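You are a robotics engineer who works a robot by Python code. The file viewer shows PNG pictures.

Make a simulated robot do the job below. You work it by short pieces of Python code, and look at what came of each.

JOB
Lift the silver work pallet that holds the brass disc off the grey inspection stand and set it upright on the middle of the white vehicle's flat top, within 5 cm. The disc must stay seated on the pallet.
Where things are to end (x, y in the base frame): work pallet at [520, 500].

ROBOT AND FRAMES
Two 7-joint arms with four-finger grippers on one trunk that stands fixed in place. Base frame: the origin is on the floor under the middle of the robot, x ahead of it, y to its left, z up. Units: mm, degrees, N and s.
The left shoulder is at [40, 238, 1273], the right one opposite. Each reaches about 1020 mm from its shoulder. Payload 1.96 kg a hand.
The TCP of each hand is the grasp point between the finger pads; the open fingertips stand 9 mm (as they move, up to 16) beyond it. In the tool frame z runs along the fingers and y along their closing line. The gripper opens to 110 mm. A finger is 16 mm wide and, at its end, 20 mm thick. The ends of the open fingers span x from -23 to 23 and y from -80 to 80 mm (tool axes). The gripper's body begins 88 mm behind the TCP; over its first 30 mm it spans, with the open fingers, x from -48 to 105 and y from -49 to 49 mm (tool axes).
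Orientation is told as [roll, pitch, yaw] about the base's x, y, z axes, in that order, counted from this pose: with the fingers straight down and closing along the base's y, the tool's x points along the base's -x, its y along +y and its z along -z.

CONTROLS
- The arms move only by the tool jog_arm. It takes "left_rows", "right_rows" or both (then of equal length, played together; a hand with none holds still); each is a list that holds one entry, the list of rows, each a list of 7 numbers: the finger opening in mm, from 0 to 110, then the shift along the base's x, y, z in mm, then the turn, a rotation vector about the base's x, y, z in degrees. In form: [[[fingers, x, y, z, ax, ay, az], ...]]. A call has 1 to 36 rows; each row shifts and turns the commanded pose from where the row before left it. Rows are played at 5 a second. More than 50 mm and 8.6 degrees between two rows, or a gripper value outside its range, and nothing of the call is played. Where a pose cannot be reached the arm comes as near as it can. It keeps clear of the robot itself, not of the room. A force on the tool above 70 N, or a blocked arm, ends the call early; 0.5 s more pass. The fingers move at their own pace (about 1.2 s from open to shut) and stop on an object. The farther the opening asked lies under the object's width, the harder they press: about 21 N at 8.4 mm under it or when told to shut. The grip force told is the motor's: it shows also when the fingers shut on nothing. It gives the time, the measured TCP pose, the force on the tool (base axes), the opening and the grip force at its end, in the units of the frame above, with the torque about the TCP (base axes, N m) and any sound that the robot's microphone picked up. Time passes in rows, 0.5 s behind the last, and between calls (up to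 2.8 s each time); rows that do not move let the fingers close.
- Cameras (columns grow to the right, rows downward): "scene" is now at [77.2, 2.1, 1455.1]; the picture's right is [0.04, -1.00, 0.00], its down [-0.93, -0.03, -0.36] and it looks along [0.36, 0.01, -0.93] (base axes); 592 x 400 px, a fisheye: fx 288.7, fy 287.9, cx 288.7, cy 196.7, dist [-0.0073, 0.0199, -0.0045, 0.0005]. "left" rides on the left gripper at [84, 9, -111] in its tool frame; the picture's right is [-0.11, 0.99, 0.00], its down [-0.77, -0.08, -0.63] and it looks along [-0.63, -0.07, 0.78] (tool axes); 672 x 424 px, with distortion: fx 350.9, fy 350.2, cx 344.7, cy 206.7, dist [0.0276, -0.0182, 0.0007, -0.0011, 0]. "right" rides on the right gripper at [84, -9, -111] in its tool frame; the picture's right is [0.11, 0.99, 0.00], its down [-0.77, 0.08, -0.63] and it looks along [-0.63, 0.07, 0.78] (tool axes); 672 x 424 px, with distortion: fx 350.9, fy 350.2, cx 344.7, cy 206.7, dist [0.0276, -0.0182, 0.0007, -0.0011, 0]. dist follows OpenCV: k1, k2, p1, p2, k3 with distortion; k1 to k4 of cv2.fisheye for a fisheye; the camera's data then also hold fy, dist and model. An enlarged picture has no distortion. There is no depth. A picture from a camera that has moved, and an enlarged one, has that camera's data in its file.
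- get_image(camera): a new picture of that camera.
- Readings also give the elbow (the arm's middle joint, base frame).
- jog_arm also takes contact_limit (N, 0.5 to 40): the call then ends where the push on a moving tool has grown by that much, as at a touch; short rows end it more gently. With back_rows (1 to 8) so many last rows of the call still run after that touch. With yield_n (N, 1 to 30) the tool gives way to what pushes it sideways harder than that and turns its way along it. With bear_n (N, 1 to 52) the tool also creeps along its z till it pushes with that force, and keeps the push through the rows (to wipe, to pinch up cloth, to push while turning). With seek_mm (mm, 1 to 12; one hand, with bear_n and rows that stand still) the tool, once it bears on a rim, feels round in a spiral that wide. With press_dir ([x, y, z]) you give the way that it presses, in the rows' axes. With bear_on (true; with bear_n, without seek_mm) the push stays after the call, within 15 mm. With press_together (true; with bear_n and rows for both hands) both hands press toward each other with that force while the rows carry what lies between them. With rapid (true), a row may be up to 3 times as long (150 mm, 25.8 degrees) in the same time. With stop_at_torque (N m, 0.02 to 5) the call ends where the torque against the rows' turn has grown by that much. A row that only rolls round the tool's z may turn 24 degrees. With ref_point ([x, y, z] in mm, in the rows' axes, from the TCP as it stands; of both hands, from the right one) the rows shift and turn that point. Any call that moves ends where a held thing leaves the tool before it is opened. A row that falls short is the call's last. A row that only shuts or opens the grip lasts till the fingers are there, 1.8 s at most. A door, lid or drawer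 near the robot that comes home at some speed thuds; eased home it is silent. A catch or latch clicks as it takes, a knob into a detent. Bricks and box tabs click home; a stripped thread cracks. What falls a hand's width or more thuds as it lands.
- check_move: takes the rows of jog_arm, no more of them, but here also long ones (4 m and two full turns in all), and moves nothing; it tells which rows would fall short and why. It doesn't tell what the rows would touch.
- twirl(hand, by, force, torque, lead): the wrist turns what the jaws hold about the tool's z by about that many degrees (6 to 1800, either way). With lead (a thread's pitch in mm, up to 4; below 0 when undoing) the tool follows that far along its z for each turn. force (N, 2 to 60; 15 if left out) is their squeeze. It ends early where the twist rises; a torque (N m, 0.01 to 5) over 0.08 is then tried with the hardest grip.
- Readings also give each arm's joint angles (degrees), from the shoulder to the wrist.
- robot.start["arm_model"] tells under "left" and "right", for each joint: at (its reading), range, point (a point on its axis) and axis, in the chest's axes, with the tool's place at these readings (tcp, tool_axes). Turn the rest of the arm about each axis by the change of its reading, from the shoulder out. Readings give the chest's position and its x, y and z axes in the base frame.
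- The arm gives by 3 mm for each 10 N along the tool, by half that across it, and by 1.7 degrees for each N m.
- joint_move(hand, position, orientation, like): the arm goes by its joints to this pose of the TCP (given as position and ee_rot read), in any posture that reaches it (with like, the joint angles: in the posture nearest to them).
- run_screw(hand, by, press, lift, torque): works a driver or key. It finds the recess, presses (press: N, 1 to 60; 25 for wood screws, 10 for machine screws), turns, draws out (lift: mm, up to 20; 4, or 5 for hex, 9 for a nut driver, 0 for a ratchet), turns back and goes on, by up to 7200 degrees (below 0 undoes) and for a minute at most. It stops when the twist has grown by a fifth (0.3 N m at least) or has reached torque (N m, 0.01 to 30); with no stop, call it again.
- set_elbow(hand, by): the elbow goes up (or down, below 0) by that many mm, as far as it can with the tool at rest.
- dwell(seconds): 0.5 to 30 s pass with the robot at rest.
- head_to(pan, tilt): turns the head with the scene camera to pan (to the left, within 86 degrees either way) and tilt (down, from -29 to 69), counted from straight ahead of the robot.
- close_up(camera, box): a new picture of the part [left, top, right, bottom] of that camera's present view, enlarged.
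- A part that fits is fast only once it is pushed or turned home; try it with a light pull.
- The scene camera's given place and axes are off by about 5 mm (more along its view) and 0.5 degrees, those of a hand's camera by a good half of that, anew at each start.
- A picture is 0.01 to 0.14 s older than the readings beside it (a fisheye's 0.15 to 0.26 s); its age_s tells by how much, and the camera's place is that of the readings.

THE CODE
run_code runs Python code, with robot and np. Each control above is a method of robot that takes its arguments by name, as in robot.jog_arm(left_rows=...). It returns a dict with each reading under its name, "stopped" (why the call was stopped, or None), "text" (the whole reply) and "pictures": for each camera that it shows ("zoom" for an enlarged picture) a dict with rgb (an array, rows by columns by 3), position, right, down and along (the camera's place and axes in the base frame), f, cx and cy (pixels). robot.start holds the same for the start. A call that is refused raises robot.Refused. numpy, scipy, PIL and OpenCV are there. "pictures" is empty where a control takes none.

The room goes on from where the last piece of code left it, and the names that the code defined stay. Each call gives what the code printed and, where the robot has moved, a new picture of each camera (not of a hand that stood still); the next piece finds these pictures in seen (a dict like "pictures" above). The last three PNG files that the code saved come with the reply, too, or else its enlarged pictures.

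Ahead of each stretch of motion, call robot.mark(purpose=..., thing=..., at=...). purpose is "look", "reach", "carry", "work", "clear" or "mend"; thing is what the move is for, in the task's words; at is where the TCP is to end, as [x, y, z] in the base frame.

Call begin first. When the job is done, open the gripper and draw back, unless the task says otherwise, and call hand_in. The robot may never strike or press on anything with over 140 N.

Request:
begin()

```text
The code runs in /workdir/runs/start0.
time_s: 0.0
left_position: [572.0, 447.4, 1170.0]
left_ee_rot: [0.0, -0.1, 9.9]
left_contact_force: [-0.4, -0.1, -1.0]
left_torque: [0.0, 0.01, 0.01]
left_finger_gap: 109.9
left_gripper_force: 0.1
left_joint angles: [92.9, -18.0, 75.0, 94.9, 36.4, 133.7, 62.6]
left_elbow: [474.8, 134.2, 1303.7]
right_position: [560.0, -722.2, 1061.8]
right_ee_rot: [-0.1, 0.0, 0.0]
right_contact_force: [0.4, 0.9, 0.0]
right_torque: [0.03, 0.01, 0.01]
right_finger_gap: 109.8
right_gripper_force: 0.2
right_joint angles: [83.3, 69.3, -76.1, 61.6, -135.3, 117.7, 132.2]
right_elbow: [225.9, -638.1, 1258.9]
chest position: [-0.2, 0.1, 1272.5]
chest axes: [[1.0, 0.0, 0.0], [0.0, 1.0, 0.0], [0.0, 0.0, 1.0]]
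head pan, tilt: [2.1, 68.8]
at 0 s; pictures: scene, right, left
```

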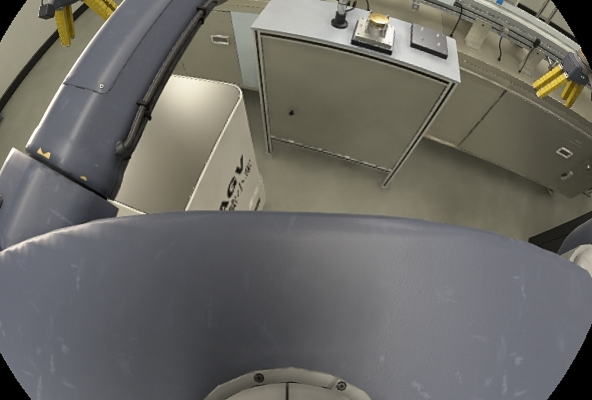

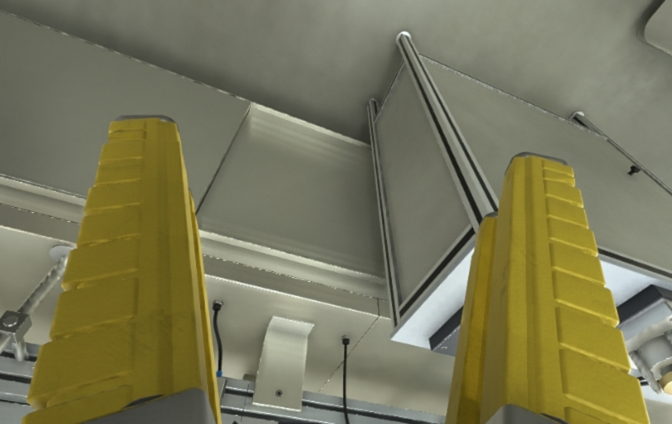

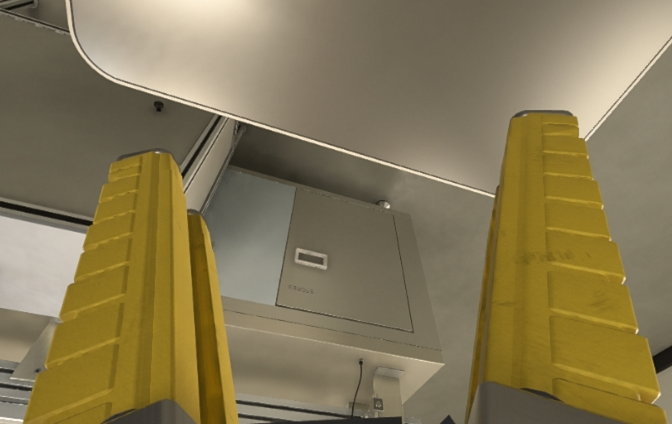

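```python
from PIL import Image
print(robot.start.keys())
print(robot.start['arm_model'])
for k,v in robot.start['pictures'].items():
    print(k,{a:b for a,b in v.items() if a!='rgb'})
r=robot.close_up(camera='scene',box=[320,0,420,68])
z0=r['pictures']['zoom']
print({a:b for a,b in z0.items() if a!='rgb'}, z0['rgb'].shape)
r=robot.close_up(camera='scene',box=[90,50,290,220])
z1=r['pictures']['zoom']
```

```text
dict_keys(['stopped', 'text', 'time_s', 'left_position', 'left_ee_rot', 'left_contact_force', 'left_torque', 'left_finger_gap', 'left_gripper_force', 'left_joint angles', 'left_elbow', 'right_position', 'right_ee_rot', 'right_contact_force', 'right_torque', 'right_finger_gap', 'right_gripper_force', 'right_joint angles', 'right_elbow', 'chest position', 'chest axes', 'head pan, tilt', 'pictures', 'arm_model'])
{'left': {'at': [92.88, -18.0, 75.0, 94.85, 36.38, 133.66, 62.56], 'range': [[-66.0, 170.0], [-23.0, 147.0], [-147.0, 147.0], [2.0, 144.0], [-164.0, 164.0], [-164.0, 164.0], [-172.0, 172.0]], 'point': [[40.0, 161.1, 0.0], [40.0, 238.3, 0.0], [166.1, 197.3, 6.4], [469.8, 131.9, 30.2], [524.3, 227.8, 62.1], [571.8, 447.7, 124.8], [571.9, 447.8, 69.8]], 'axis': [[0.0, -1.0, 0.0], [-0.0503, 0.0, 0.9987], [-0.9498, 0.309, -0.0479], [-0.1285, -0.2462, 0.9607], [-0.2038, -0.9415, -0.2685], [-0.69, -0.5243, 0.4991], [-0.0009, -0.0009, 1.0]], 'slides': [False, False, False, False, False, False, False], 'tcp': [572.1, 447.9, -103.0], 'tool_axes': [[-0.9854, -0.17, -0.001], [-0.17, 0.9854, 0.0007], [0.0009, 0.0009, -1.0]]}, 'right': {'at': [83.34, 69.34, -76.08, 61.64, -135.32, 117.68, 132.18], 'range': [[-66.0, 170.0], [-23.0, 147.0], [-147.0, 147.0], [2.0, 144.0], [-164.0, 164.0], [-164.0, 164.0], [-172.0, 172.0]], 'point': [[40.0, -161.1, 0.0], [40.0, -238.3, 0.0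], [86.5, -362.5, -5.4], [225.9, -641.0, -13.7], [329.7, -689.4, -6.2], [559.7, -722.8, 16.7], [559.7, -722.8, -38.3]], 'axis': [[0.0, -1.0, 0.0], [-0.1159, 0.0, -0.9933], [0.3505, -0.9357, -0.0409], [-0.111, -0.0849, 0.9902], [0.9848, -0.143, 0.0982], [0.6421, 0.5811, -0.5], [0.0001, 0.0002, -1.0]], 'slides': [False, False, False, False, False, False, False], 'tcp': [559.7, -722.7, -211.1], 'tool_axes': [[-1.0, 0.0006, -0.0001], [0.0006, 1.0, 0.0002], [0.0001, 0.0002, -1.0]]}}
scene {'position': array([  77.2,    2.1, 1455.1]), 'right': array([ 0.0369, -0.9993,  0.    ]), 'down': array([-0.9314, -0.0344, -0.3624]), 'along': array([ 0.3621,  0.0134, -0.932 ]), 'f': 288.7, 'cx': 288.7, 'cy': 196.7, 'fy': 287.9, 'dist': array([-0.0073,  0.0199, -0.0045,  0.0005]), 'model': 'fisheye', 'age_s': 0.208}
right {'position': array([ 475.5, -732.5, 1172.6]), 'right': array([-1.069e-01,  9.943e-01,  3.000e-04]), 'down': array([0.7723, 0.0828, 0.6299]), 'along': array([ 0.6262,  0.0676, -0.7767]), 'f': 350.9, 'cx': 344.7, 'cy': 206.7, 'fy': 350.2, 'dist': array([ 0.0276, -0.0182,  0.0007, -0.0011,  0.    ]), 'model': 'radial', 'age_s': 0.042}
left {'position': array([ 489.7,  440.8, 1280.9]), 'right': array([-6.29e-02,  9.98e-01,  6.00e-04]), 'down': array([0.7749, 0.0484, 0.6303]), 'along': array([ 0.629 ,  0.0402, -0.7763]), 'f': 350.9, 'cx': 344.7, 'cy': 206.7, 'fy': 350.2, 'dist': array([ 0.0276, -0.0182,  0.0007, -0.0011,  0.    ]), 'model': 'radial', 'age_s': 0.019}
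{'position': array([  77.2,    2.1, 1455.1]), 'right': array([ 0.0369, -0.9993,  0.    ]), 'down': array([-0.9314, -0.0344, -0.3624]), 'along': array([ 0.3621,  0.0134, -0.932 ]), 'f': 1246.5, 'cx': -146.1, 'cy': 1150.1, 'age_s': 0.208} (592, 592, 3)
at 0 s; pictures: 002_zoom.png, 003_zoom.png
```

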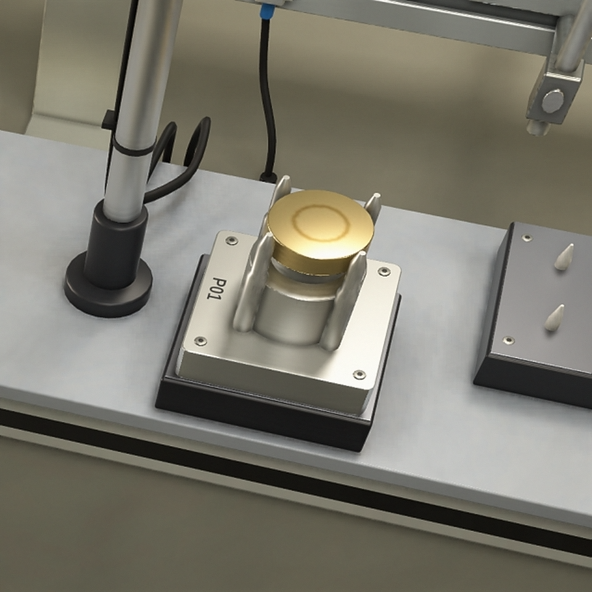

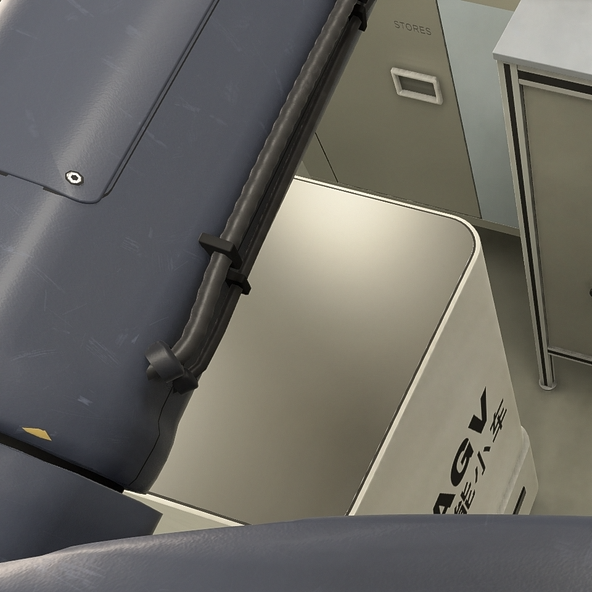

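```python
import cv2
S0=robot.start['pictures']
zA=robot.close_up(camera='scene',box=[345,5,403,58])['pictures']['zoom']
zR=robot.close_up(camera='right',box=[540,250,672,424])['pictures']['zoom']
Image.fromarray(zA['rgb']).save('zA.png');Image.fromarray(zR['rgb']).save('zR.png')
robot.mark(purpose='look',thing='work pallet on the inspection stand',at=[572,447,1170])
r=robot.head_to(pan=0,tilt=40)
print(r['text'])
```

```text
time_s: 1.3
left_position: [571.9, 447.4, 1170.0]
left_ee_rot: [0.0, -0.1, 9.9]
left_contact_force: [0.3, 0.3, 0.4]
left_torque: [-0.02, 0.0, -0.02]
left_finger_gap: 109.9
left_gripper_force: 0.0
left_joint angles: [92.9, -18.0, 75.0, 94.9, 36.4, 133.7, 62.6]
left_elbow: [474.8, 134.2, 1303.7]
right_position: [560.0, -722.2, 1061.8]
right_ee_rot: [-0.1, 0.0, 0.0]
right_contact_force: [0.2, -0.8, -0.2]
right_torque: [0.01, 0.0, 0.0]
right_finger_gap: 109.8
right_gripper_force: 0.1
right_joint angles: [83.3, 69.3, -76.1, 61.6, -135.3, 117.7, 132.2]
right_elbow: [225.9, -638.1, 1258.9]
chest position: [-0.2, 0.1, 1272.5]
chest axes: [[1.0, 0.0, 0.0], [0.0, 1.0, 0.0], [0.0, 0.0, 1.0]]
head pan, tilt: [0.0, 40.1]
at 1 s; pictures: scene, zA.png, zR.png
```

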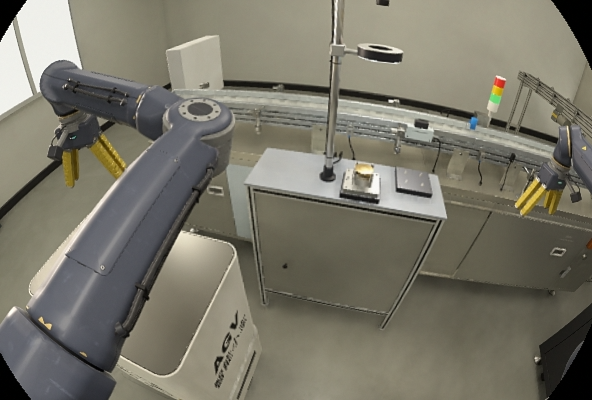

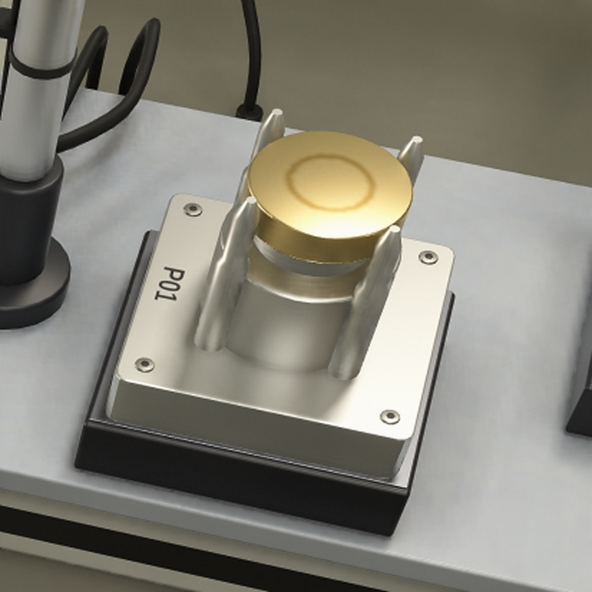

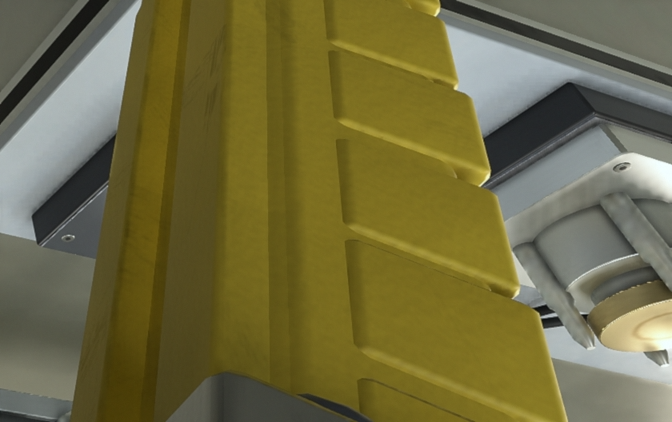

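```python
S1=seen['scene']
print({a:b for a,b in S1.items() if a!='rgb'})
def cu(cam,box,name=None):
    z=robot.close_up(camera=cam,box=box)['pictures']['zoom']
    if name: Image.fromarray(z['rgb']).save(name+'.png')
    return z
zB=cu('scene',[335,155,387,207],'zB')
zC=cu('scene',[300,0,440,140],'zC')
zD=cu('scene',[230,120,460,350],'zD')
```

```text
{'position': array([ 107.7,    0. , 1492.2]), 'right': array([-3.e-04, -1.e+00,  0.e+00]), 'down': array([-6.439e-01,  2.000e-04, -7.651e-01]), 'along': array([ 7.651e-01, -2.000e-04, -6.439e-01]), 'f': 288.7, 'cx': 288.7, 'cy': 196.7, 'fy': 287.9, 'dist': array([-0.0073,  0.0199, -0.0045,  0.0005]), 'model': 'fisheye', 'age_s': 0.207}
at 1 s; pictures: zB.png, zC.png, zD.png
```

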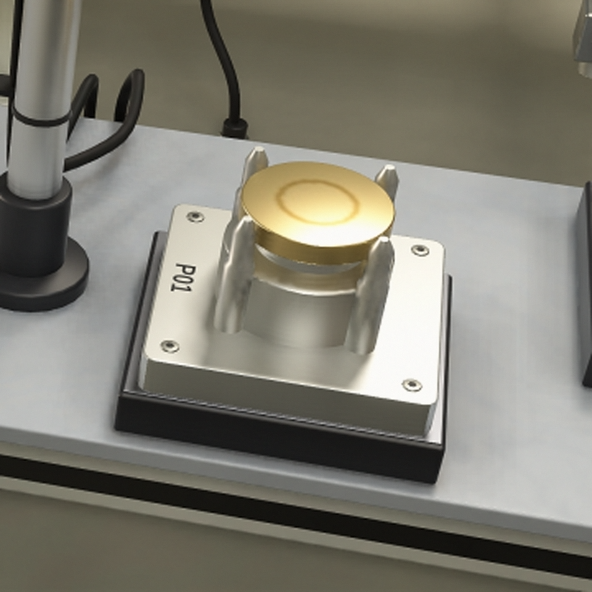

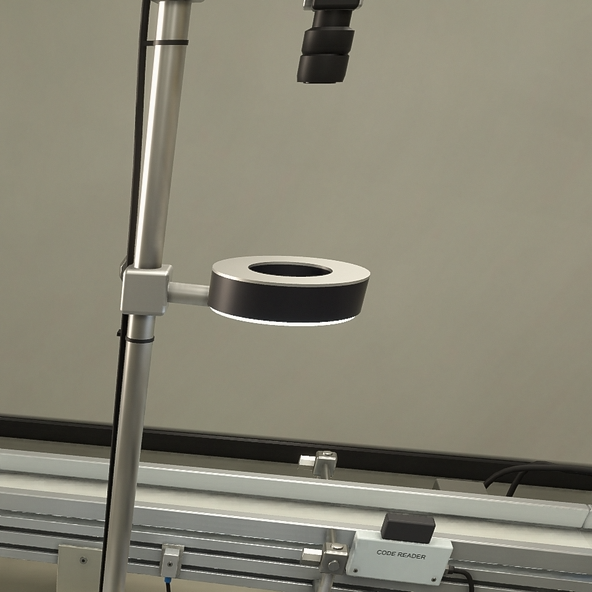

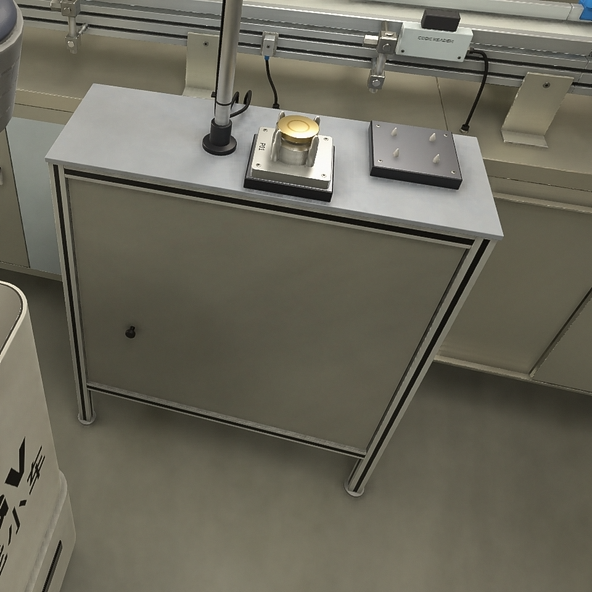

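```python
def ray(p,u,v):
    f=p['f'];fy=p.get('fy',f)
    K=np.array([[f,0,p['cx']],[0,fy,p['cy']],[0,0,1.]])
    pt=np.array([[[u,v]]],float)
    if p.get('model')=='fisheye': n=cv2.fisheye.undistortPoints(pt,K,np.array(p['dist'],float))[0,0]
    elif p.get('model')=='radial': n=cv2.undistortPoints(pt,K,np.array(p['dist'],float))[0,0]
    else: n=np.array([(u-p['cx'])/f,(v-p['cy'])/fy])
    d=n[0]*np.array(p['right'])+n[1]*np.array(p['down'])+np.array(p['along'])
    return np.array(p['position'],float),d/np.linalg.norm(d)
def tri(*obs):
    A=np.zeros((3,3));b=np.zeros(3);R=[ray(*o) for o in obs]
    for o,d in R:
        M=np.eye(3)-np.outer(d,d);A+=M;b+=M@o
    X=np.linalg.solve(A,b)
    return X.round(1),[round(float(np.linalg.norm(np.cross(X-o,d))),1) for o,d in R]
def onz(p,u,v,z):
    o,d=ray(p,u,v);return (o+d*(z-o[2])/d[2]).round(1)
def proj(p,X):
    X=np.atleast_2d(np.array(X,float))-np.array(p['position'])
    c=np.stack([X@np.array(p['right']),X@np.array(p['down']),X@np.array(p['along'])],1)
    f=p['f'];fy=p.get('fy',f)
    K=np.array([[f,0,p['cx']],[0,fy,p['cy']],[0,0,1.]])
    if p.get('model')=='fisheye': return cv2.fisheye.projectPoints(c[None],np.zeros(3),np.zeros(3),K,np.array(p['dist'],float))[0][0]
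    d=np.array(p['dist'],float) if p.get('model')=='radial' else np.zeros(5)
    return cv2.projectPoints(c,np.zeros(3),np.zeros(3),K,d)[0][:,0]
print('screw NR',tri((zA,390,416),(zB,412,385),(zR,622,167)))
print('pin FR',tri((zA,417,138),(zB,390,167),(zR,590,346)))
print('pin FL',tri((zA,277,111),(zB,259,148),(zR,662,363)))
print('nest NR bottom',tri((zA,395,535),(zB,436,483),(zR,570,83)))
R0=S0['right'];L0=S0['left']
print('stand FR corner',tri((zD,477,137),(R0,391,339)))
print('foot NR',tri((zD,354,490),(R0,403,37)), onz(zD,354,490,0), onz(R0,403,37,0))
print('knob',tri((zD,130,333),(R0,632,171),(L0,158,106)))
```

```text
screw NR (array([ 814.3, -283.5,  916.1]), [4.4, 1.7, 3.0])
pin FR (array([ 895.9, -283. ,  969.7]), [4.5, 1.3, 3.4])
pin FL (array([ 911.1, -230.3,  969.4]), [4.8, 1.2, 3.7])
nest NR bottom (array([ 796. , -297.3,  877.9]), [4.3, 1.7, 2.7])
stand FR corner (array([ 976.5, -605.2,  873.4]), [0.4, 0.4])
foot NR (array([ 733.4, -523.2,    2.1]), [2.5, 2.5]) [ 736.8 -523.3    0. ] [ 731.6 -523.8    0. ]
knob (array([869.1,  12. , 452. ]), [5.7, 1.9, 4.2])
at 1 s; pictures: none, as the robot has not moved
```

```python
for nm,p,pts in [('A',zA,[(193,209),(429,257),(390,416),(144,365)]),('B',zB,[(195,216),(420,250),(412,385),(169,346)])]:
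    P=np.array([onz(p,u,v,916) for u,v in pts]);print(nm,P,P.mean(0))
    for i in range(4):
        d=P[(i+1)%4]-P[i];print(np.linalg.norm(d).round(1),np.degrees(np.arctan2(d[1],d[0])).round(1))
print('edges B left',onz(zB,172,210,916),onz(zB,144,350,916),'right',onz(zB,444,250,916),onz(zB,437,398,916),'near',onz(zB,155,360,916),onz(zB,425,405,916),'far',onz(zB,182,204,916),onz(zB,436,241,916))
print('disc',onz(zB,319,203,968),onz(zB,243,195,968),onz(zB,395,211,968))
print('post base',onz(zD,219,143,880))
print('stand',[onz(zD,u,v,875) for u,v in [(93,84),(477,137),(503,236),(46,158)]])
print('nest2',[onz(zD,u,v,897) for u,v in [(371,121),(451,131),(462,178),(373,166)]])
zE=cu('scene',[100,210,290,400],'zE')
zF=cu('left',[0,0,336,212],'zF')
zG=cu('scene',[10,170,140,320],'zG')
```

```text
A [[ 927.7 -211.6  916. ]
 [ 901.4 -307.1  916. ]
 [ 807.1 -280.7  916. ]
 [ 832.7 -185.   916. ]] [ 867.225 -246.1    916.   ]
99.1 -105.4
97.9 164.4
99.1 75.0
98.7 -15.6
B [[ 938.6 -215.4  916. ]
 [ 912.  -311.6  916. ]
 [ 816.4 -285.1  916. ]
 [ 842.6 -188.7  916. ]] [ 877.4 -250.2  916. ]
99.8 -105.5
99.2 164.5
99.9 74.8
99.6 -15.5
edges B left [ 943.4 -205.7  916. ] [ 839.8 -177.7  916. ] right [ 912.  -322.3  916. ] [ 808.  -293.4  916. ] near [ 833.1 -181.3  916. ] [ 803.5 -287.4  916. ] far [ 948.2 -211.   916. ] [ 918.9 -320.4  916. ]
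disc [ 873.1 -249.3  968. ] [ 879.  -218.6  968. ] [ 867.2 -279.8  968. ]
post base [ 950.1 -141.8  880. ]
stand [array([1158.7,   89.8,  875. ]), array([ 974.9, -604. ,  875. ]), array([ 726.4, -533.7,  875. ]), array([913.8, 155.7, 875. ])]
nest2 [array([ 993. , -415.2,  897. ]), array([ 962. , -545.1,  897. ]), array([ 833.1, -510.5,  897. ]), array([ 863.7, -379.7,  897. ])]
at 1 s; pictures: zE.png, zF.png, zG.png
```

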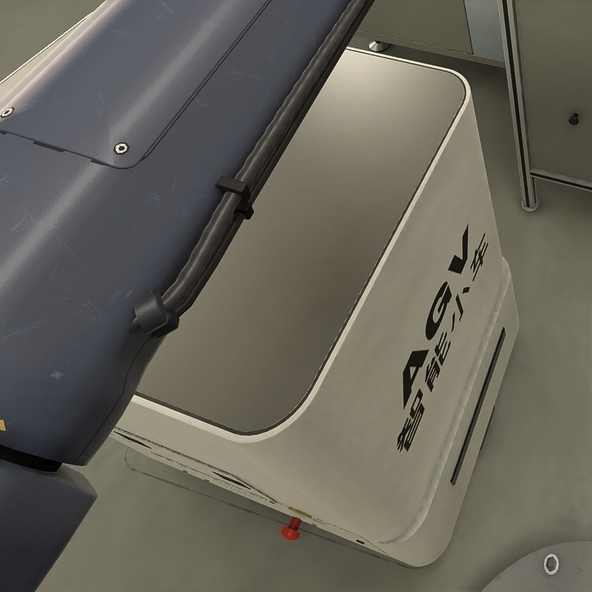

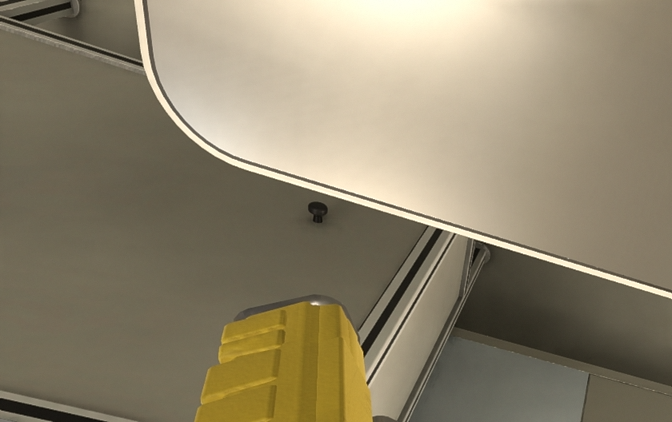

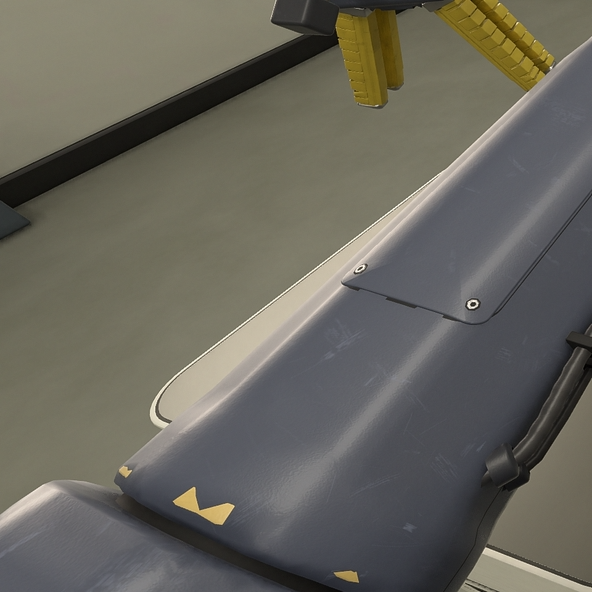

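```python
for z in [700,750,800,850,900]:
    print(z)
    print('  L',[onz(zF,u,v,z)[:2].tolist() for u,v in [(137,0),(143,65),(175,128),(235,166),(450,232),(671,297)]], [onz(L0,u,v,z)[:2].tolist() for u,v in [(494,195),(586,141),(671,39)]])
    print('  E',[onz(zE,u,v,z)[:2].tolist() for u,v in [(348,46),(440,66),(465,78),(470,100),(400,238),(312,405),(275,437),(230,438),(135,402)]])
    print('  1',[onz(z1,u,v,z)[:2].tolist() for u,v in [(296,176),(440,209),(473,224),(480,255),(355,515)]])
    print('  G',[onz(zG,u,v,z)[:2].tolist() for u,v in [(440,170),(170,382),(150,413)]])
zH=cu('scene',[349,160,381,192],'zH')
zI=cu('right',[612,300,672,400],'zI')
```

```text
700
  L [[602.8, 50.9], [646.9, 36.9], [693.1, 42.8], [721.4, 80.4], [769.3, 249.9], [822.3, 447.9]] [[909.8, 777.5], [776.7, 904.3], [598.3, 948.7]]
  E [[843.6, 418.9], [796.4, 244.9], [769.6, 197.5], [723.2, 182.4], [492.8, 244.0], [304.9, 298.0], [276.3, 327.7], [275.4, 375.5], [307.7, 495.6]]
  1 [[866.1, 487.4], [808.4, 255.3], [781.4, 202.2], [723.9, 186.0], [317.0, 301.6]]
  G [[931.3, 941.9], [508.0, 1049.0], [465.4, 1033.8]]
750
  L [[593.0, 84.4], [633.4, 71.7], [675.6, 77.1], [701.4, 111.5], [745.2, 266.3], [793.7, 447.3]] [[873.6, 748.5], [752.0, 864.4], [589.0, 904.9]]
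  E [[797.1, 392.4], [753.0, 229.5], [727.9, 185.0], [684.4, 170.9], [468.5, 228.6], [292.4, 279.1], [265.6, 307.0], [264.8, 351.8], [295.1, 464.3]]
  1 [[813.8, 455.3], [760.0, 238.5], [734.7, 189.0], [681.0, 173.8], [301.1, 281.7]]
  G [[879.3, 882.4], [482.7, 982.8], [442.8, 968.6]]
800
  L [[583.3, 118.0], [619.8, 106.4], [658.1, 111.3], [681.5, 142.5], [721.2, 282.8], [765.0, 446.7]] [[837.5, 719.5], [727.3, 824.5], [579.6, 861.2]]
  E [[750.7, 366.0], [709.5, 214.0], [686.1, 172.6], [645.5, 159.3], [444.2, 213.2], [280.0, 260.3], [255.0, 286.4], [254.3, 328.1], [282.5, 433.1]]
  1 [[761.6, 423.2], [711.6, 221.8], [688.1, 175.7], [638.2, 161.6], [285.2, 261.9]]
  G [[827.3, 823.0], [457.4, 916.6], [420.3, 903.3]]
850
  L [[573.6, 151.6], [606.3, 141.2], [640.6, 145.6], [661.6, 173.5], [697.1, 299.2], [736.4, 446.1]] [[801.3, 690.5], [702.6, 784.6], [570.3, 817.5]]
  E [[704.2, 339.6], [666.0, 198.5], [644.3, 160.1], [606.7, 147.8], [419.8, 197.8], [267.5, 241.5], [244.4, 265.7], [243.7, 304.4], [269.8, 401.8]]
  1 [[709.4, 391.0], [663.2, 205.0], [641.5, 162.5], [595.4, 149.4], [269.3, 242.1]]
  G [[775.3, 763.5], [432.2, 850.4], [397.7, 838.1]]
900
  L [[563.8, 185.1], [592.8, 176.0], [623.1, 179.8], [641.6, 204.5], [673.0, 315.6], [707.8, 445.5]] [[765.1, 661.5], [677.9, 744.7], [560.9, 773.8]]
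  E [[657.8, 313.1], [622.5, 183.1], [602.5, 147.6], [567.8, 136.3], [395.5, 182.4], [255.1, 222.7], [233.7, 245.0], [233.1, 280.7], [257.2, 370.5]]
  1 [[657.1, 358.9], [614.8, 188.2], [594.8, 149.2], [552.6, 137.3], [253.5, 222.2]]
  G [[723.4, 704.1], [406.9, 784.2], [375.1, 772.8]]
at 1 s; pictures: zH.png, zI.png
```

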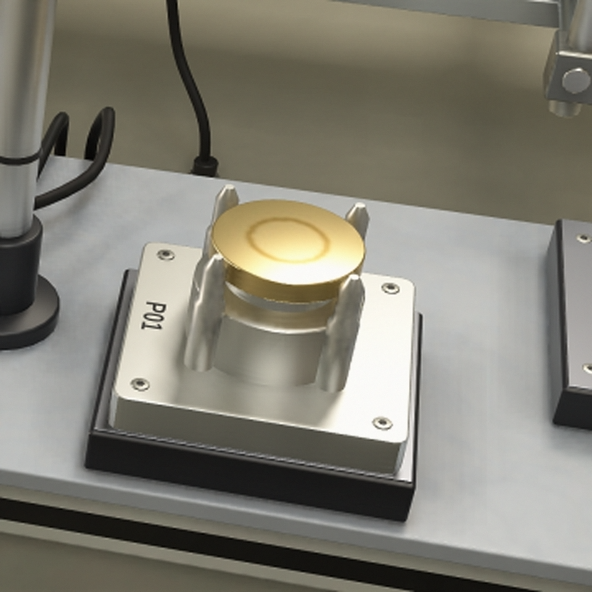

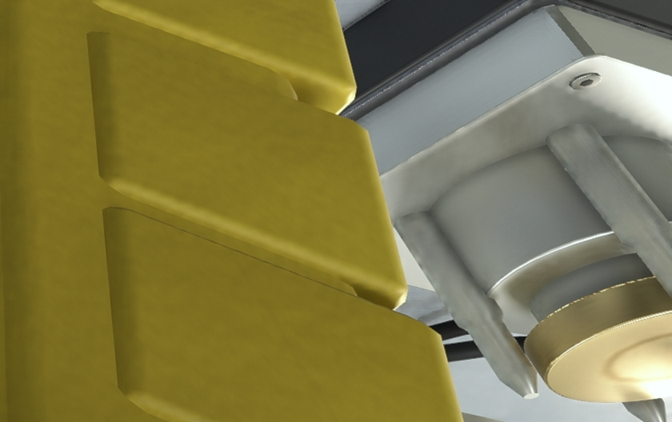

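```python
from scipy.spatial.transform import Rotation as Rot
from scipy.optimize import least_squares
yaw=np.radians(-15.4);ex=np.array([np.cos(yaw),np.sin(yaw),0]);ey=np.array([-np.sin(yaw),np.cos(yaw),0]);ez=np.array([0,0,1.])
def circ(c,r,n=60):
    t=np.linspace(0,2*np.pi,n);return np.array(c)+r*np.stack([np.cos(t),np.sin(t),0*t],1)
def overlay(p,C,name,rb=35,hb=30,rp=6,sp=27.5,hp=54,rd=31,hd=(40,52),th=20,s=2):
    im=cv2.resize(p['rgb'],None,fx=s,fy=s,interpolation=cv2.INTER_CUBIC).copy()
    def pl(P,col): cv2.polylines(im,[((proj(p,P)+0.5)*s*16).astype(np.int32)],False,col,1,cv2.LINE_AA,4)
    C=np.array(C,float)
    for dz in (0,-th): pl([C+60*a*ex+60*b*ey+dz*ez for a,b in [(1,1),(1,-1),(-1,-1),(-1,1),(1,1)]],(255,0,0))
    for h in (0,hb): pl(circ(C+h*ez,rb),(0,200,0))
    for h in hd: pl(circ(C+h*ez,rd),(0,0,255))
    for a in (1,-1):
        for b in (1,-1):
            q=C+sp*(a*ex+b*ey);pl(circ(q,rp),(255,0,255));pl(circ(q+hp*ez,2),(255,0,255));pl(circ(C+50*(a*ex+b*ey),4),(255,0,0))
    Image.fromarray(im).save(name)
overlay(zH,[877.4,-250.2,916],'o1.png')
sc=onz(zI,584,81,916);print(sc);Cr=sc+50*ex+50*ey;print(Cr)
overlay(zI,Cr,'o2.png')
AM=robot.start['arm_model'];CH=np.array(robot.start['chest position'])
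def fk(h,q,full=False):
    m=AM[h];R=np.eye(3);t=np.zeros(3);pts=[]
    for i in range(7):
        p=np.array(m['point'][i]);a=np.array(m['axis'][i]);a=a/np.linalg.norm(a)
        pts.append(R@p+t+CH)
        Ri=Rot.from_rotvec(a*np.radians(q[i]-m['at'][i])).as_matrix()
        t=t+R@(p-Ri@p);R=R@Ri
    P=R@np.array(m['tcp'])+t+CH;T=R@np.array(m['tool_axes']).T
    return (P,T,np.array(pts)) if full else (P,T)
print(fk('left',AM['left']['at'],True))
for h in ['left','right']:
    P=np.array(AM[h]['point']);print(h,np.linalg.norm(np.diff(P,axis=0),axis=1))
    for q4 in [2,10,20,30,40,50]:
        q=list(AM[h]['at']);q[3]=q4;pts=fk(h,q,True)[2];print(q4,np.linalg.norm(pts[5]-pts[1]))
```

```text
[ 819.6 -279.1  916. ]
[ 881.08257609 -244.17303566  916.        ]
(array([ 571.9,  448. , 1169.5]), array([[-9.854e-01, -1.700e-01,  9.000e-04],
       [-1.700e-01,  9.854e-01,  9.000e-04],
       [-1.000e-03,  7.000e-04, -1.000e+00]]), array([[  39.8,  161.2, 1272.5],
       [  39.8,  238.4, 1272.5],
       [ 165.9,  197.4, 1278.9],
       [ 469.6,  132. , 1302.7],
       [ 524.1,  227.9, 1334.6],
       [ 571.6,  447.8, 1397.3],
       [ 571.7,  447.9, 1342.3]]))
left [ 77.2        132.75228812 311.57228696 114.82451829 233.54560582
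  55.00018182]
2 787.109069299619
10 788.8849139795014
20 785.78549704934
30 776.8010972794767
40 762.0034544158242
50 741.5110804225188
right [ 77.2        132.72923566 311.55015648 114.77477946 233.53794124
  55.        ]
2 786.9742604527968
10 788.7670169940363
20 785.6895702421973
30 776.7278999812755
40 761.9535657135563
50 741.4848942485205
at 1 s; pictures: o1.png, o2.png
```

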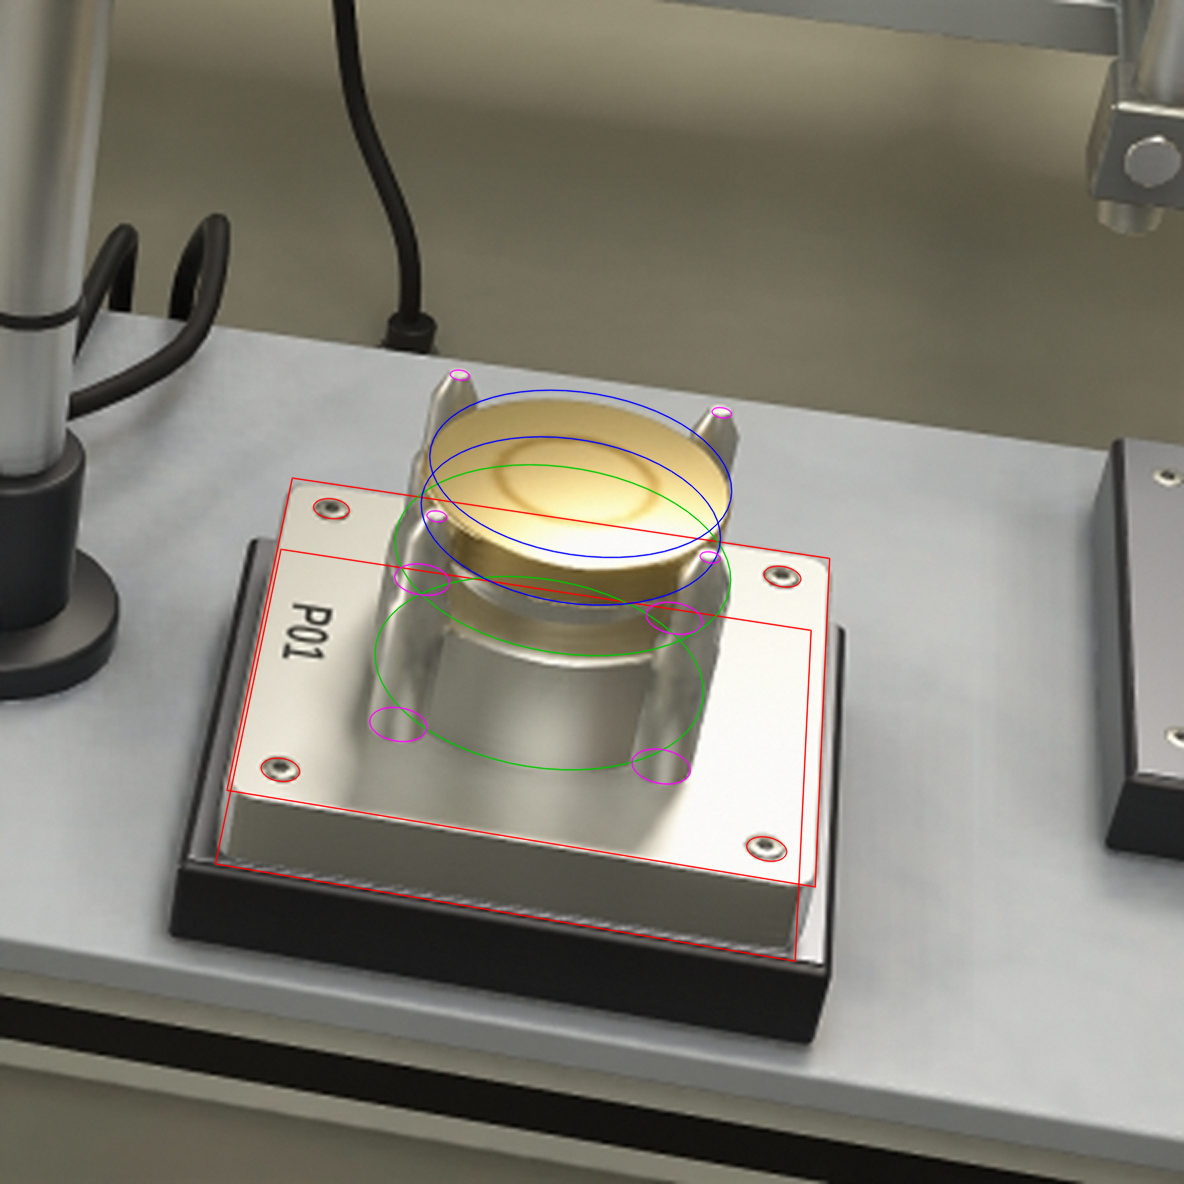

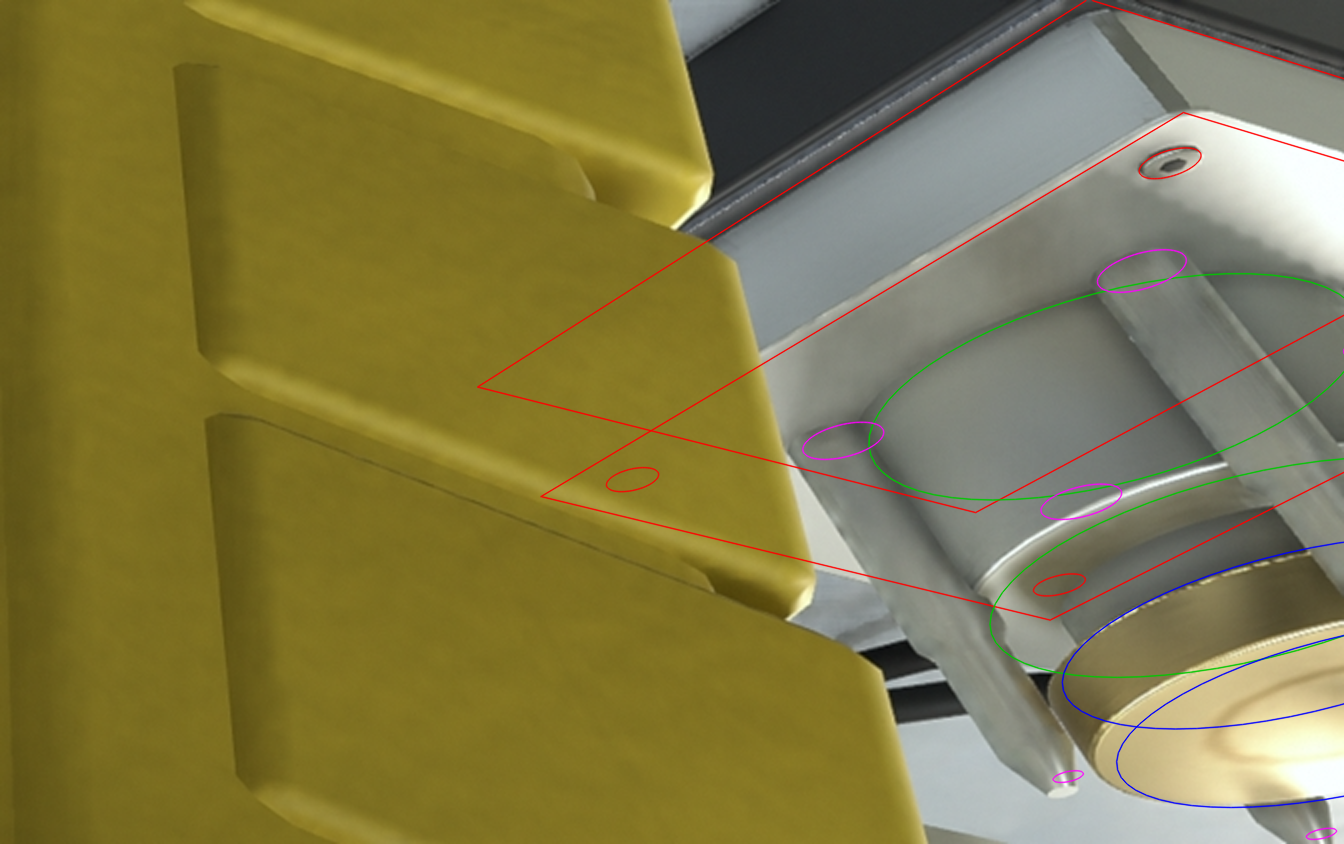

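```python
T0=np.diag([-1.,1,-1])
def Tof(tilt,yw):  # fingers lean outward (along heading yw) by tilt from straight down
    return Rot.from_euler('z',yw,degrees=True).as_matrix()@Rot.from_euler('y',-tilt,degrees=True).as_matrix()@T0
def ik(h,P,T,q0=None,n=8,wr=300,seed=0):
    rg=np.array(AM[h]['range']);lo,hi=rg[:,0]+1,rg[:,1]-1;rs=np.random.RandomState(seed);best=None
    for k in range(n):
        s=np.clip(np.array(q0 if q0 is not None else AM[h]['at']),lo+.01,hi-.01) if k==0 else rs.uniform(lo,hi)
        def f(q):
            p,t=fk(h,q);return np.r_[p-P,wr*Rot.from_matrix(t@T.T).as_rotvec()*5,0.003*(q-s)]
        o=least_squares(f,s,bounds=(lo,hi),max_nfev=60)
        e=np.linalg.norm(o.fun[:6])
        if best is None or e<best[0]-0.3: best=(e,o.x,o.fun[:3])
        if e<0.5:break
    return round(best[0],1),best[1].round(0),best[2].round(0)
for tilt in [40,55,65,75]:
    for yw in [60,75]:
        print('R tgt',tilt,yw,ik('right',np.array([520,500,895.]),Tof(tilt,yw),q0=[50,-20,-80,40,0,20,0],n=4))
for tilt in [60,70]:
    for yw in [-15.4,-30]:
        print('L pick',tilt,yw,ik('left',np.array([878,-247,935.]),Tof(tilt,yw),n=3))
for tilt in [10,20,30,45,60]:
    print('R pick',tilt,ik('right',np.array([878,-247,935.]),Tof(tilt,-15.4),n=3))
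```

```text
R tgt 40 60 (np.float64(73.3), array([ 63., -22., -90.,  66.,  59., -63.,  52.]), array([ -9., -72.,   4.]))
R tgt 40 75 (np.float64(64.6), array([ 65., -22., -90.,  61.,  73., -55.,  26.]), array([-13., -63.,   6.]))
R tgt 55 60 (np.float64(39.8), array([ 57., -22., -90.,  64.,  36., -48.,  56.]), array([ -5., -39.,   3.]))
R tgt 55 75 (np.float64(29.9), array([ 60., -22., -90.,  58.,  59., -35.,  22.]), array([ -7., -29.,   4.]))
R tgt 65 60 (np.float64(25.0), array([ 53., -22., -90.,  62.,  17., -38.,  62.]), array([ -4., -24.,   3.]))
R tgt 65 75 (np.float64(15.5), array([ 57., -22., -90.,  55.,  50., -21.,  19.]), array([ -4., -15.,   3.]))
R tgt 75 60 (np.float64(17.6), array([ 49., -22., -90.,  59.,  -9., -28.,  78.]), array([ -3., -17.,   3.]))
R tgt 75 75 (np.float64(9.6), array([ 53., -22., -90.,  52.,  37.,  -6.,  21.]), array([-3., -9.,  2.]))
L pick 60 -15.4 (np.float64(27.2), array([ 71., -22., -90.,  23.,  31., -38.,  77.]), array([-20.,  17.,   7.]))
L pick 60 -30 (np.float64(15.1), array([ 71., -22., -90.,  15.,  57., -20.,  35.]), array([-12.,   8.,   4.]))
L pick 70 -15.4 (np.float64(22.5), array([ 68., -22., -90.,  23.,   6., -35.,  96.]), array([-16.,  14.,   7.]))
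L pick 70 -30 (np.float64(9.7), array([ 68., -22., -90.,  14.,   9., -10.,  75.]), array([-8.,  5.,  3.]))
R pick 10 (np.float64(19.1), array([ 79.,  -3.,  38.,  10., 113.,  91., 165.]), array([-19.,  -0.,   3.]))
R pick 20 (np.float64(0.0), array([ 72., -12.,  49.,  33., 104.,  86., 157.]), array([-0.,  0., -0.]))
R pick 30 (np.float64(0.0), array([ 61., -13.,  31.,  50., 120.,  86., 157.]), array([-0.,  0., -0.]))
R pick 45 (np.float64(0.0), array([ 52.,  12., -31.,  63.,  29., -83.,  62.]), array([-0., -0., -0.]))
R pick 60 (np.float64(0.0), array([ 49.,  17., -42.,  69.,  15., -70.,  74.]), array([-0., -0., -0.]))
at 1 s; pictures: none, as the robot has not moved
```

```python
from scipy.spatial.transform import Slerp
def Tee(e): return Rot.from_euler('xyz',e,degrees=True).as_matrix()@T0
def longrows(P0,Ta,wps,g=110):
    rows=[];P=np.array(P0,float);T=Ta
    for Pn,Tn in wps:
        rv=np.degrees(Rot.from_matrix(Tn@T.T).as_rotvec())
        rows.append([g]+[float(x) for x in np.array(Pn)-P]+[float(x) for x in rv]);P=np.array(Pn,float);T=Tn
    return rows
st=r
PR=np.array(st['right_position']);TR=Tee(st['right_ee_rot']);PL=np.array(st['left_position']);TL=Tee(st['left_ee_rot'])
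for tilt,yw in [(45,75),(60,75),(70,75),(70,85)]:
    w=[([878,-247,935],Tof(tilt,-15.4)),([750,-210,985],Tof(tilt,-15.4)),([600,100,985],Tof(tilt,35)),([520,300,930],Tof(tilt,60)),([520,400,895],Tof(tilt,yw)),([520,450,895],Tof(tilt,yw)),([520,500,895],Tof(tilt,yw))]
    print(tilt,yw,robot.check_move(right_rows=[longrows(PR,TR,w)])['text'])
for tilt,yw in [(70,-30),(60,-15.4)]:
    w=[([700,0,1050],Tof(tilt,yw)),([800,-200,970],Tof(tilt,yw)),([878,-247,935],Tof(tilt,yw))]
    print('L',tilt,yw,robot.check_move(left_rows=[longrows(PL,TL,w)])['text'])
```

```text
45 75 right hand would fall short: row 1, 2, 3, 4, 5, 6, 7 (row 1: joint 5, 7 at its end (1 is at the shoulder); short by 269.0 mm and 23.0 degrees; no clear posture reaches the last pose from here)
60 75 right hand would fall short: row 1, 2, 3, 4, 5, 6, 7 (row 1: joint 5, 7 at its end (1 is at the shoulder); short by 306.0 mm and 33.0 degrees; no clear posture reaches the last pose from here)
70 75 right hand would fall short: row 1, 2, 3, 4, 5, 6, 7 (row 1: joint 5, 7 at its end (1 is at the shoulder); short by 319.0 mm and 40.0 degrees; no clear posture reaches the last pose from here)
70 85 right hand would fall short: row 1, 2, 3, 4, 5, 7 (row 1: joint 5, 7 at its end (1 is at the shoulder); short by 319.0 mm and 40.0 degrees; no clear posture reaches the last pose from here)
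L 70 -30 left hand would fall short: row 1, 2, 3 (row 1: the arm would meet the robot's body; short by 332.0 mm and 55.0 degrees; no clear posture reaches the last pose from here)
L 60 -15.4 left hand would fall short: row 1, 2, 3 (row 1: the arm would meet the robot's body; short by 347.0 mm and 46.0 degrees; no clear posture reaches the last pose from here)
at 1 s; pictures: scene
```

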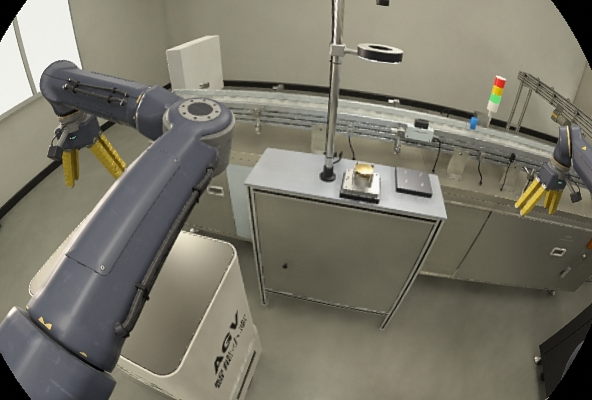

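```python
zJ=cu('scene',[495,130,592,230],'zJ')
zK=cu('scene',[35,95,140,200],'zK')
zL=cu('scene',[390,160,438,204],'zL')
```

```text
at 1 s; pictures: zJ.png, zK.png, zL.png
```

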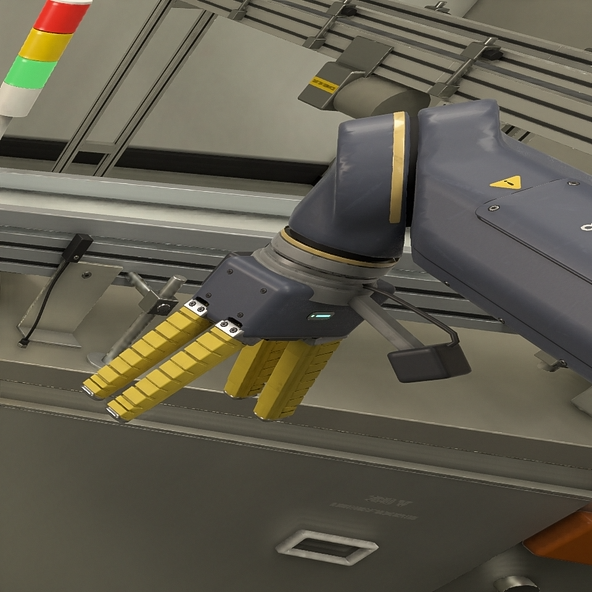

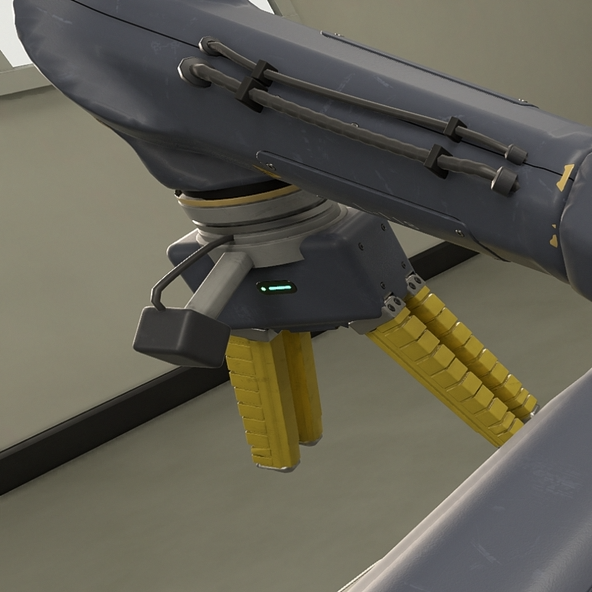

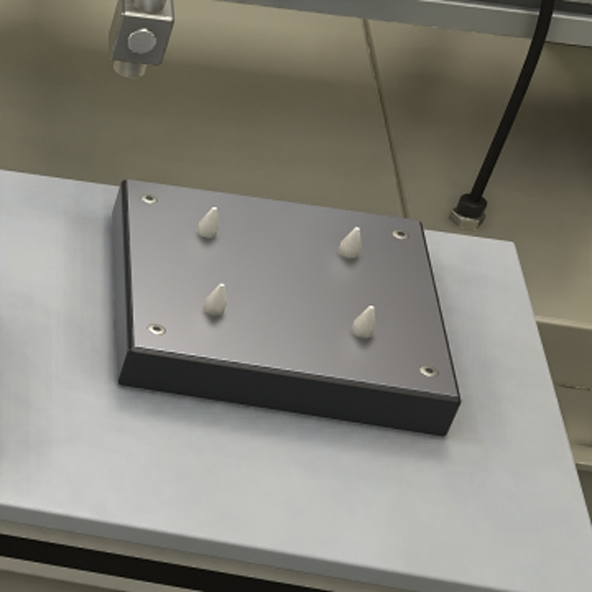

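```python
zM=cu('right',[420,140,672,424],'zM');zN=cu('right',[0,100,260,424],'zN')
FL=np.diag([-1.,-1,1])
import time
t0=time.time()
for flip in (0,1):
  for tilt,yw in [(50,80),(60,80),(70,75),(70,85),(78,80)]:
    out=[]
    for y in (430,450,470,490):
        T=Tof(tilt,yw)@(FL if flip else np.eye(3))
        tx=robot.check_move(right_rows=[longrows(PR,TR,[([515,y,905],T)])])['text']
        out.append((y,tx.split('degrees;')[-1][:70]))
    print(flip,tilt,yw,out,time.time()-t0)
```

```text
0 50 80 [(430, ' another posture of the arm reaches the last pose)'), (450, ' another posture of the arm reaches the last pose)'), (470, ' no clear posture reaches the last pose from here; it does with the to'), (490, ' no clear posture reaches the last pose from here)')] 3.011131763458252
0 60 80 [(430, ' another posture of the arm reaches the last pose)'), (450, ' another posture of the arm reaches the last pose)'), (470, ' another posture of the arm reaches the last pose)'), (490, ' no clear posture reaches the last pose from here)')] 6.452196836471558
0 70 75 [(430, 'every row is in reach'), (450, ' another posture of the arm reaches the last pose)'), (470, ' another posture of the arm reaches the last pose)'), (490, ' no clear posture reaches the last pose from here)')] 8.703651189804077
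0 70 85 [(430, ' another posture of the arm reaches the last pose)'), (450, ' another posture of the arm reaches the last pose)'), (470, ' another posture of the arm reaches the last pose)'), (490, ' no clear posture reaches the last pose from here)')] 12.29205846786499
0 78 80 [(430, ' another posture of the arm reaches the last pose)'), (450, ' another posture of the arm reaches the last pose)'), (470, ' another posture of the arm reaches the last pose)'), (490, ' no clear posture reaches the last pose from here)')] 15.68079686164856
1 50 80 [(430, ' another posture of the arm reaches the last pose)'), (450, ' another posture of the arm reaches the last pose)'), (470, ' no clear posture reaches the last pose from here; it does with the to'), (490, ' no clear posture reaches the last pose from here)')] 17.921620845794678
1 60 80 [(430, ' another posture of the arm reaches the last pose)'), (450, ' another posture of the arm reaches the last pose)'), (470, ' another posture of the arm reaches the last pose)'), (490, ' no clear posture reaches the last pose from here)')] 19.78089213371277
1 70 75 [(430, ' another posture of the arm reaches the last pose)'), (450, ' another posture of the arm reaches the last pose)'), (470, ' another posture of the arm reaches the last pose)'), (490, ' no clear posture reaches the last pose from here)')] 22.121031045913696
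1 70 85 [(430, ' another posture of the arm reaches the last pose)'), (450, ' another posture of the arm reaches the last pose)'), (470, ' another posture of the arm reaches the last pose)'), (490, ' no clear posture reaches the last pose from here)')] 24.599337577819824
1 78 80 [(430, ' another posture of the arm reaches the last pose)'), (450, ' another posture of the arm reaches the last pose)'), (470, ' another posture of the arm reaches the last pose)'), (490, ' no clear posture reaches the last pose from here)')] 26.867546558380127
at 1 s; pictures: scene, zM.png, zN.png
```

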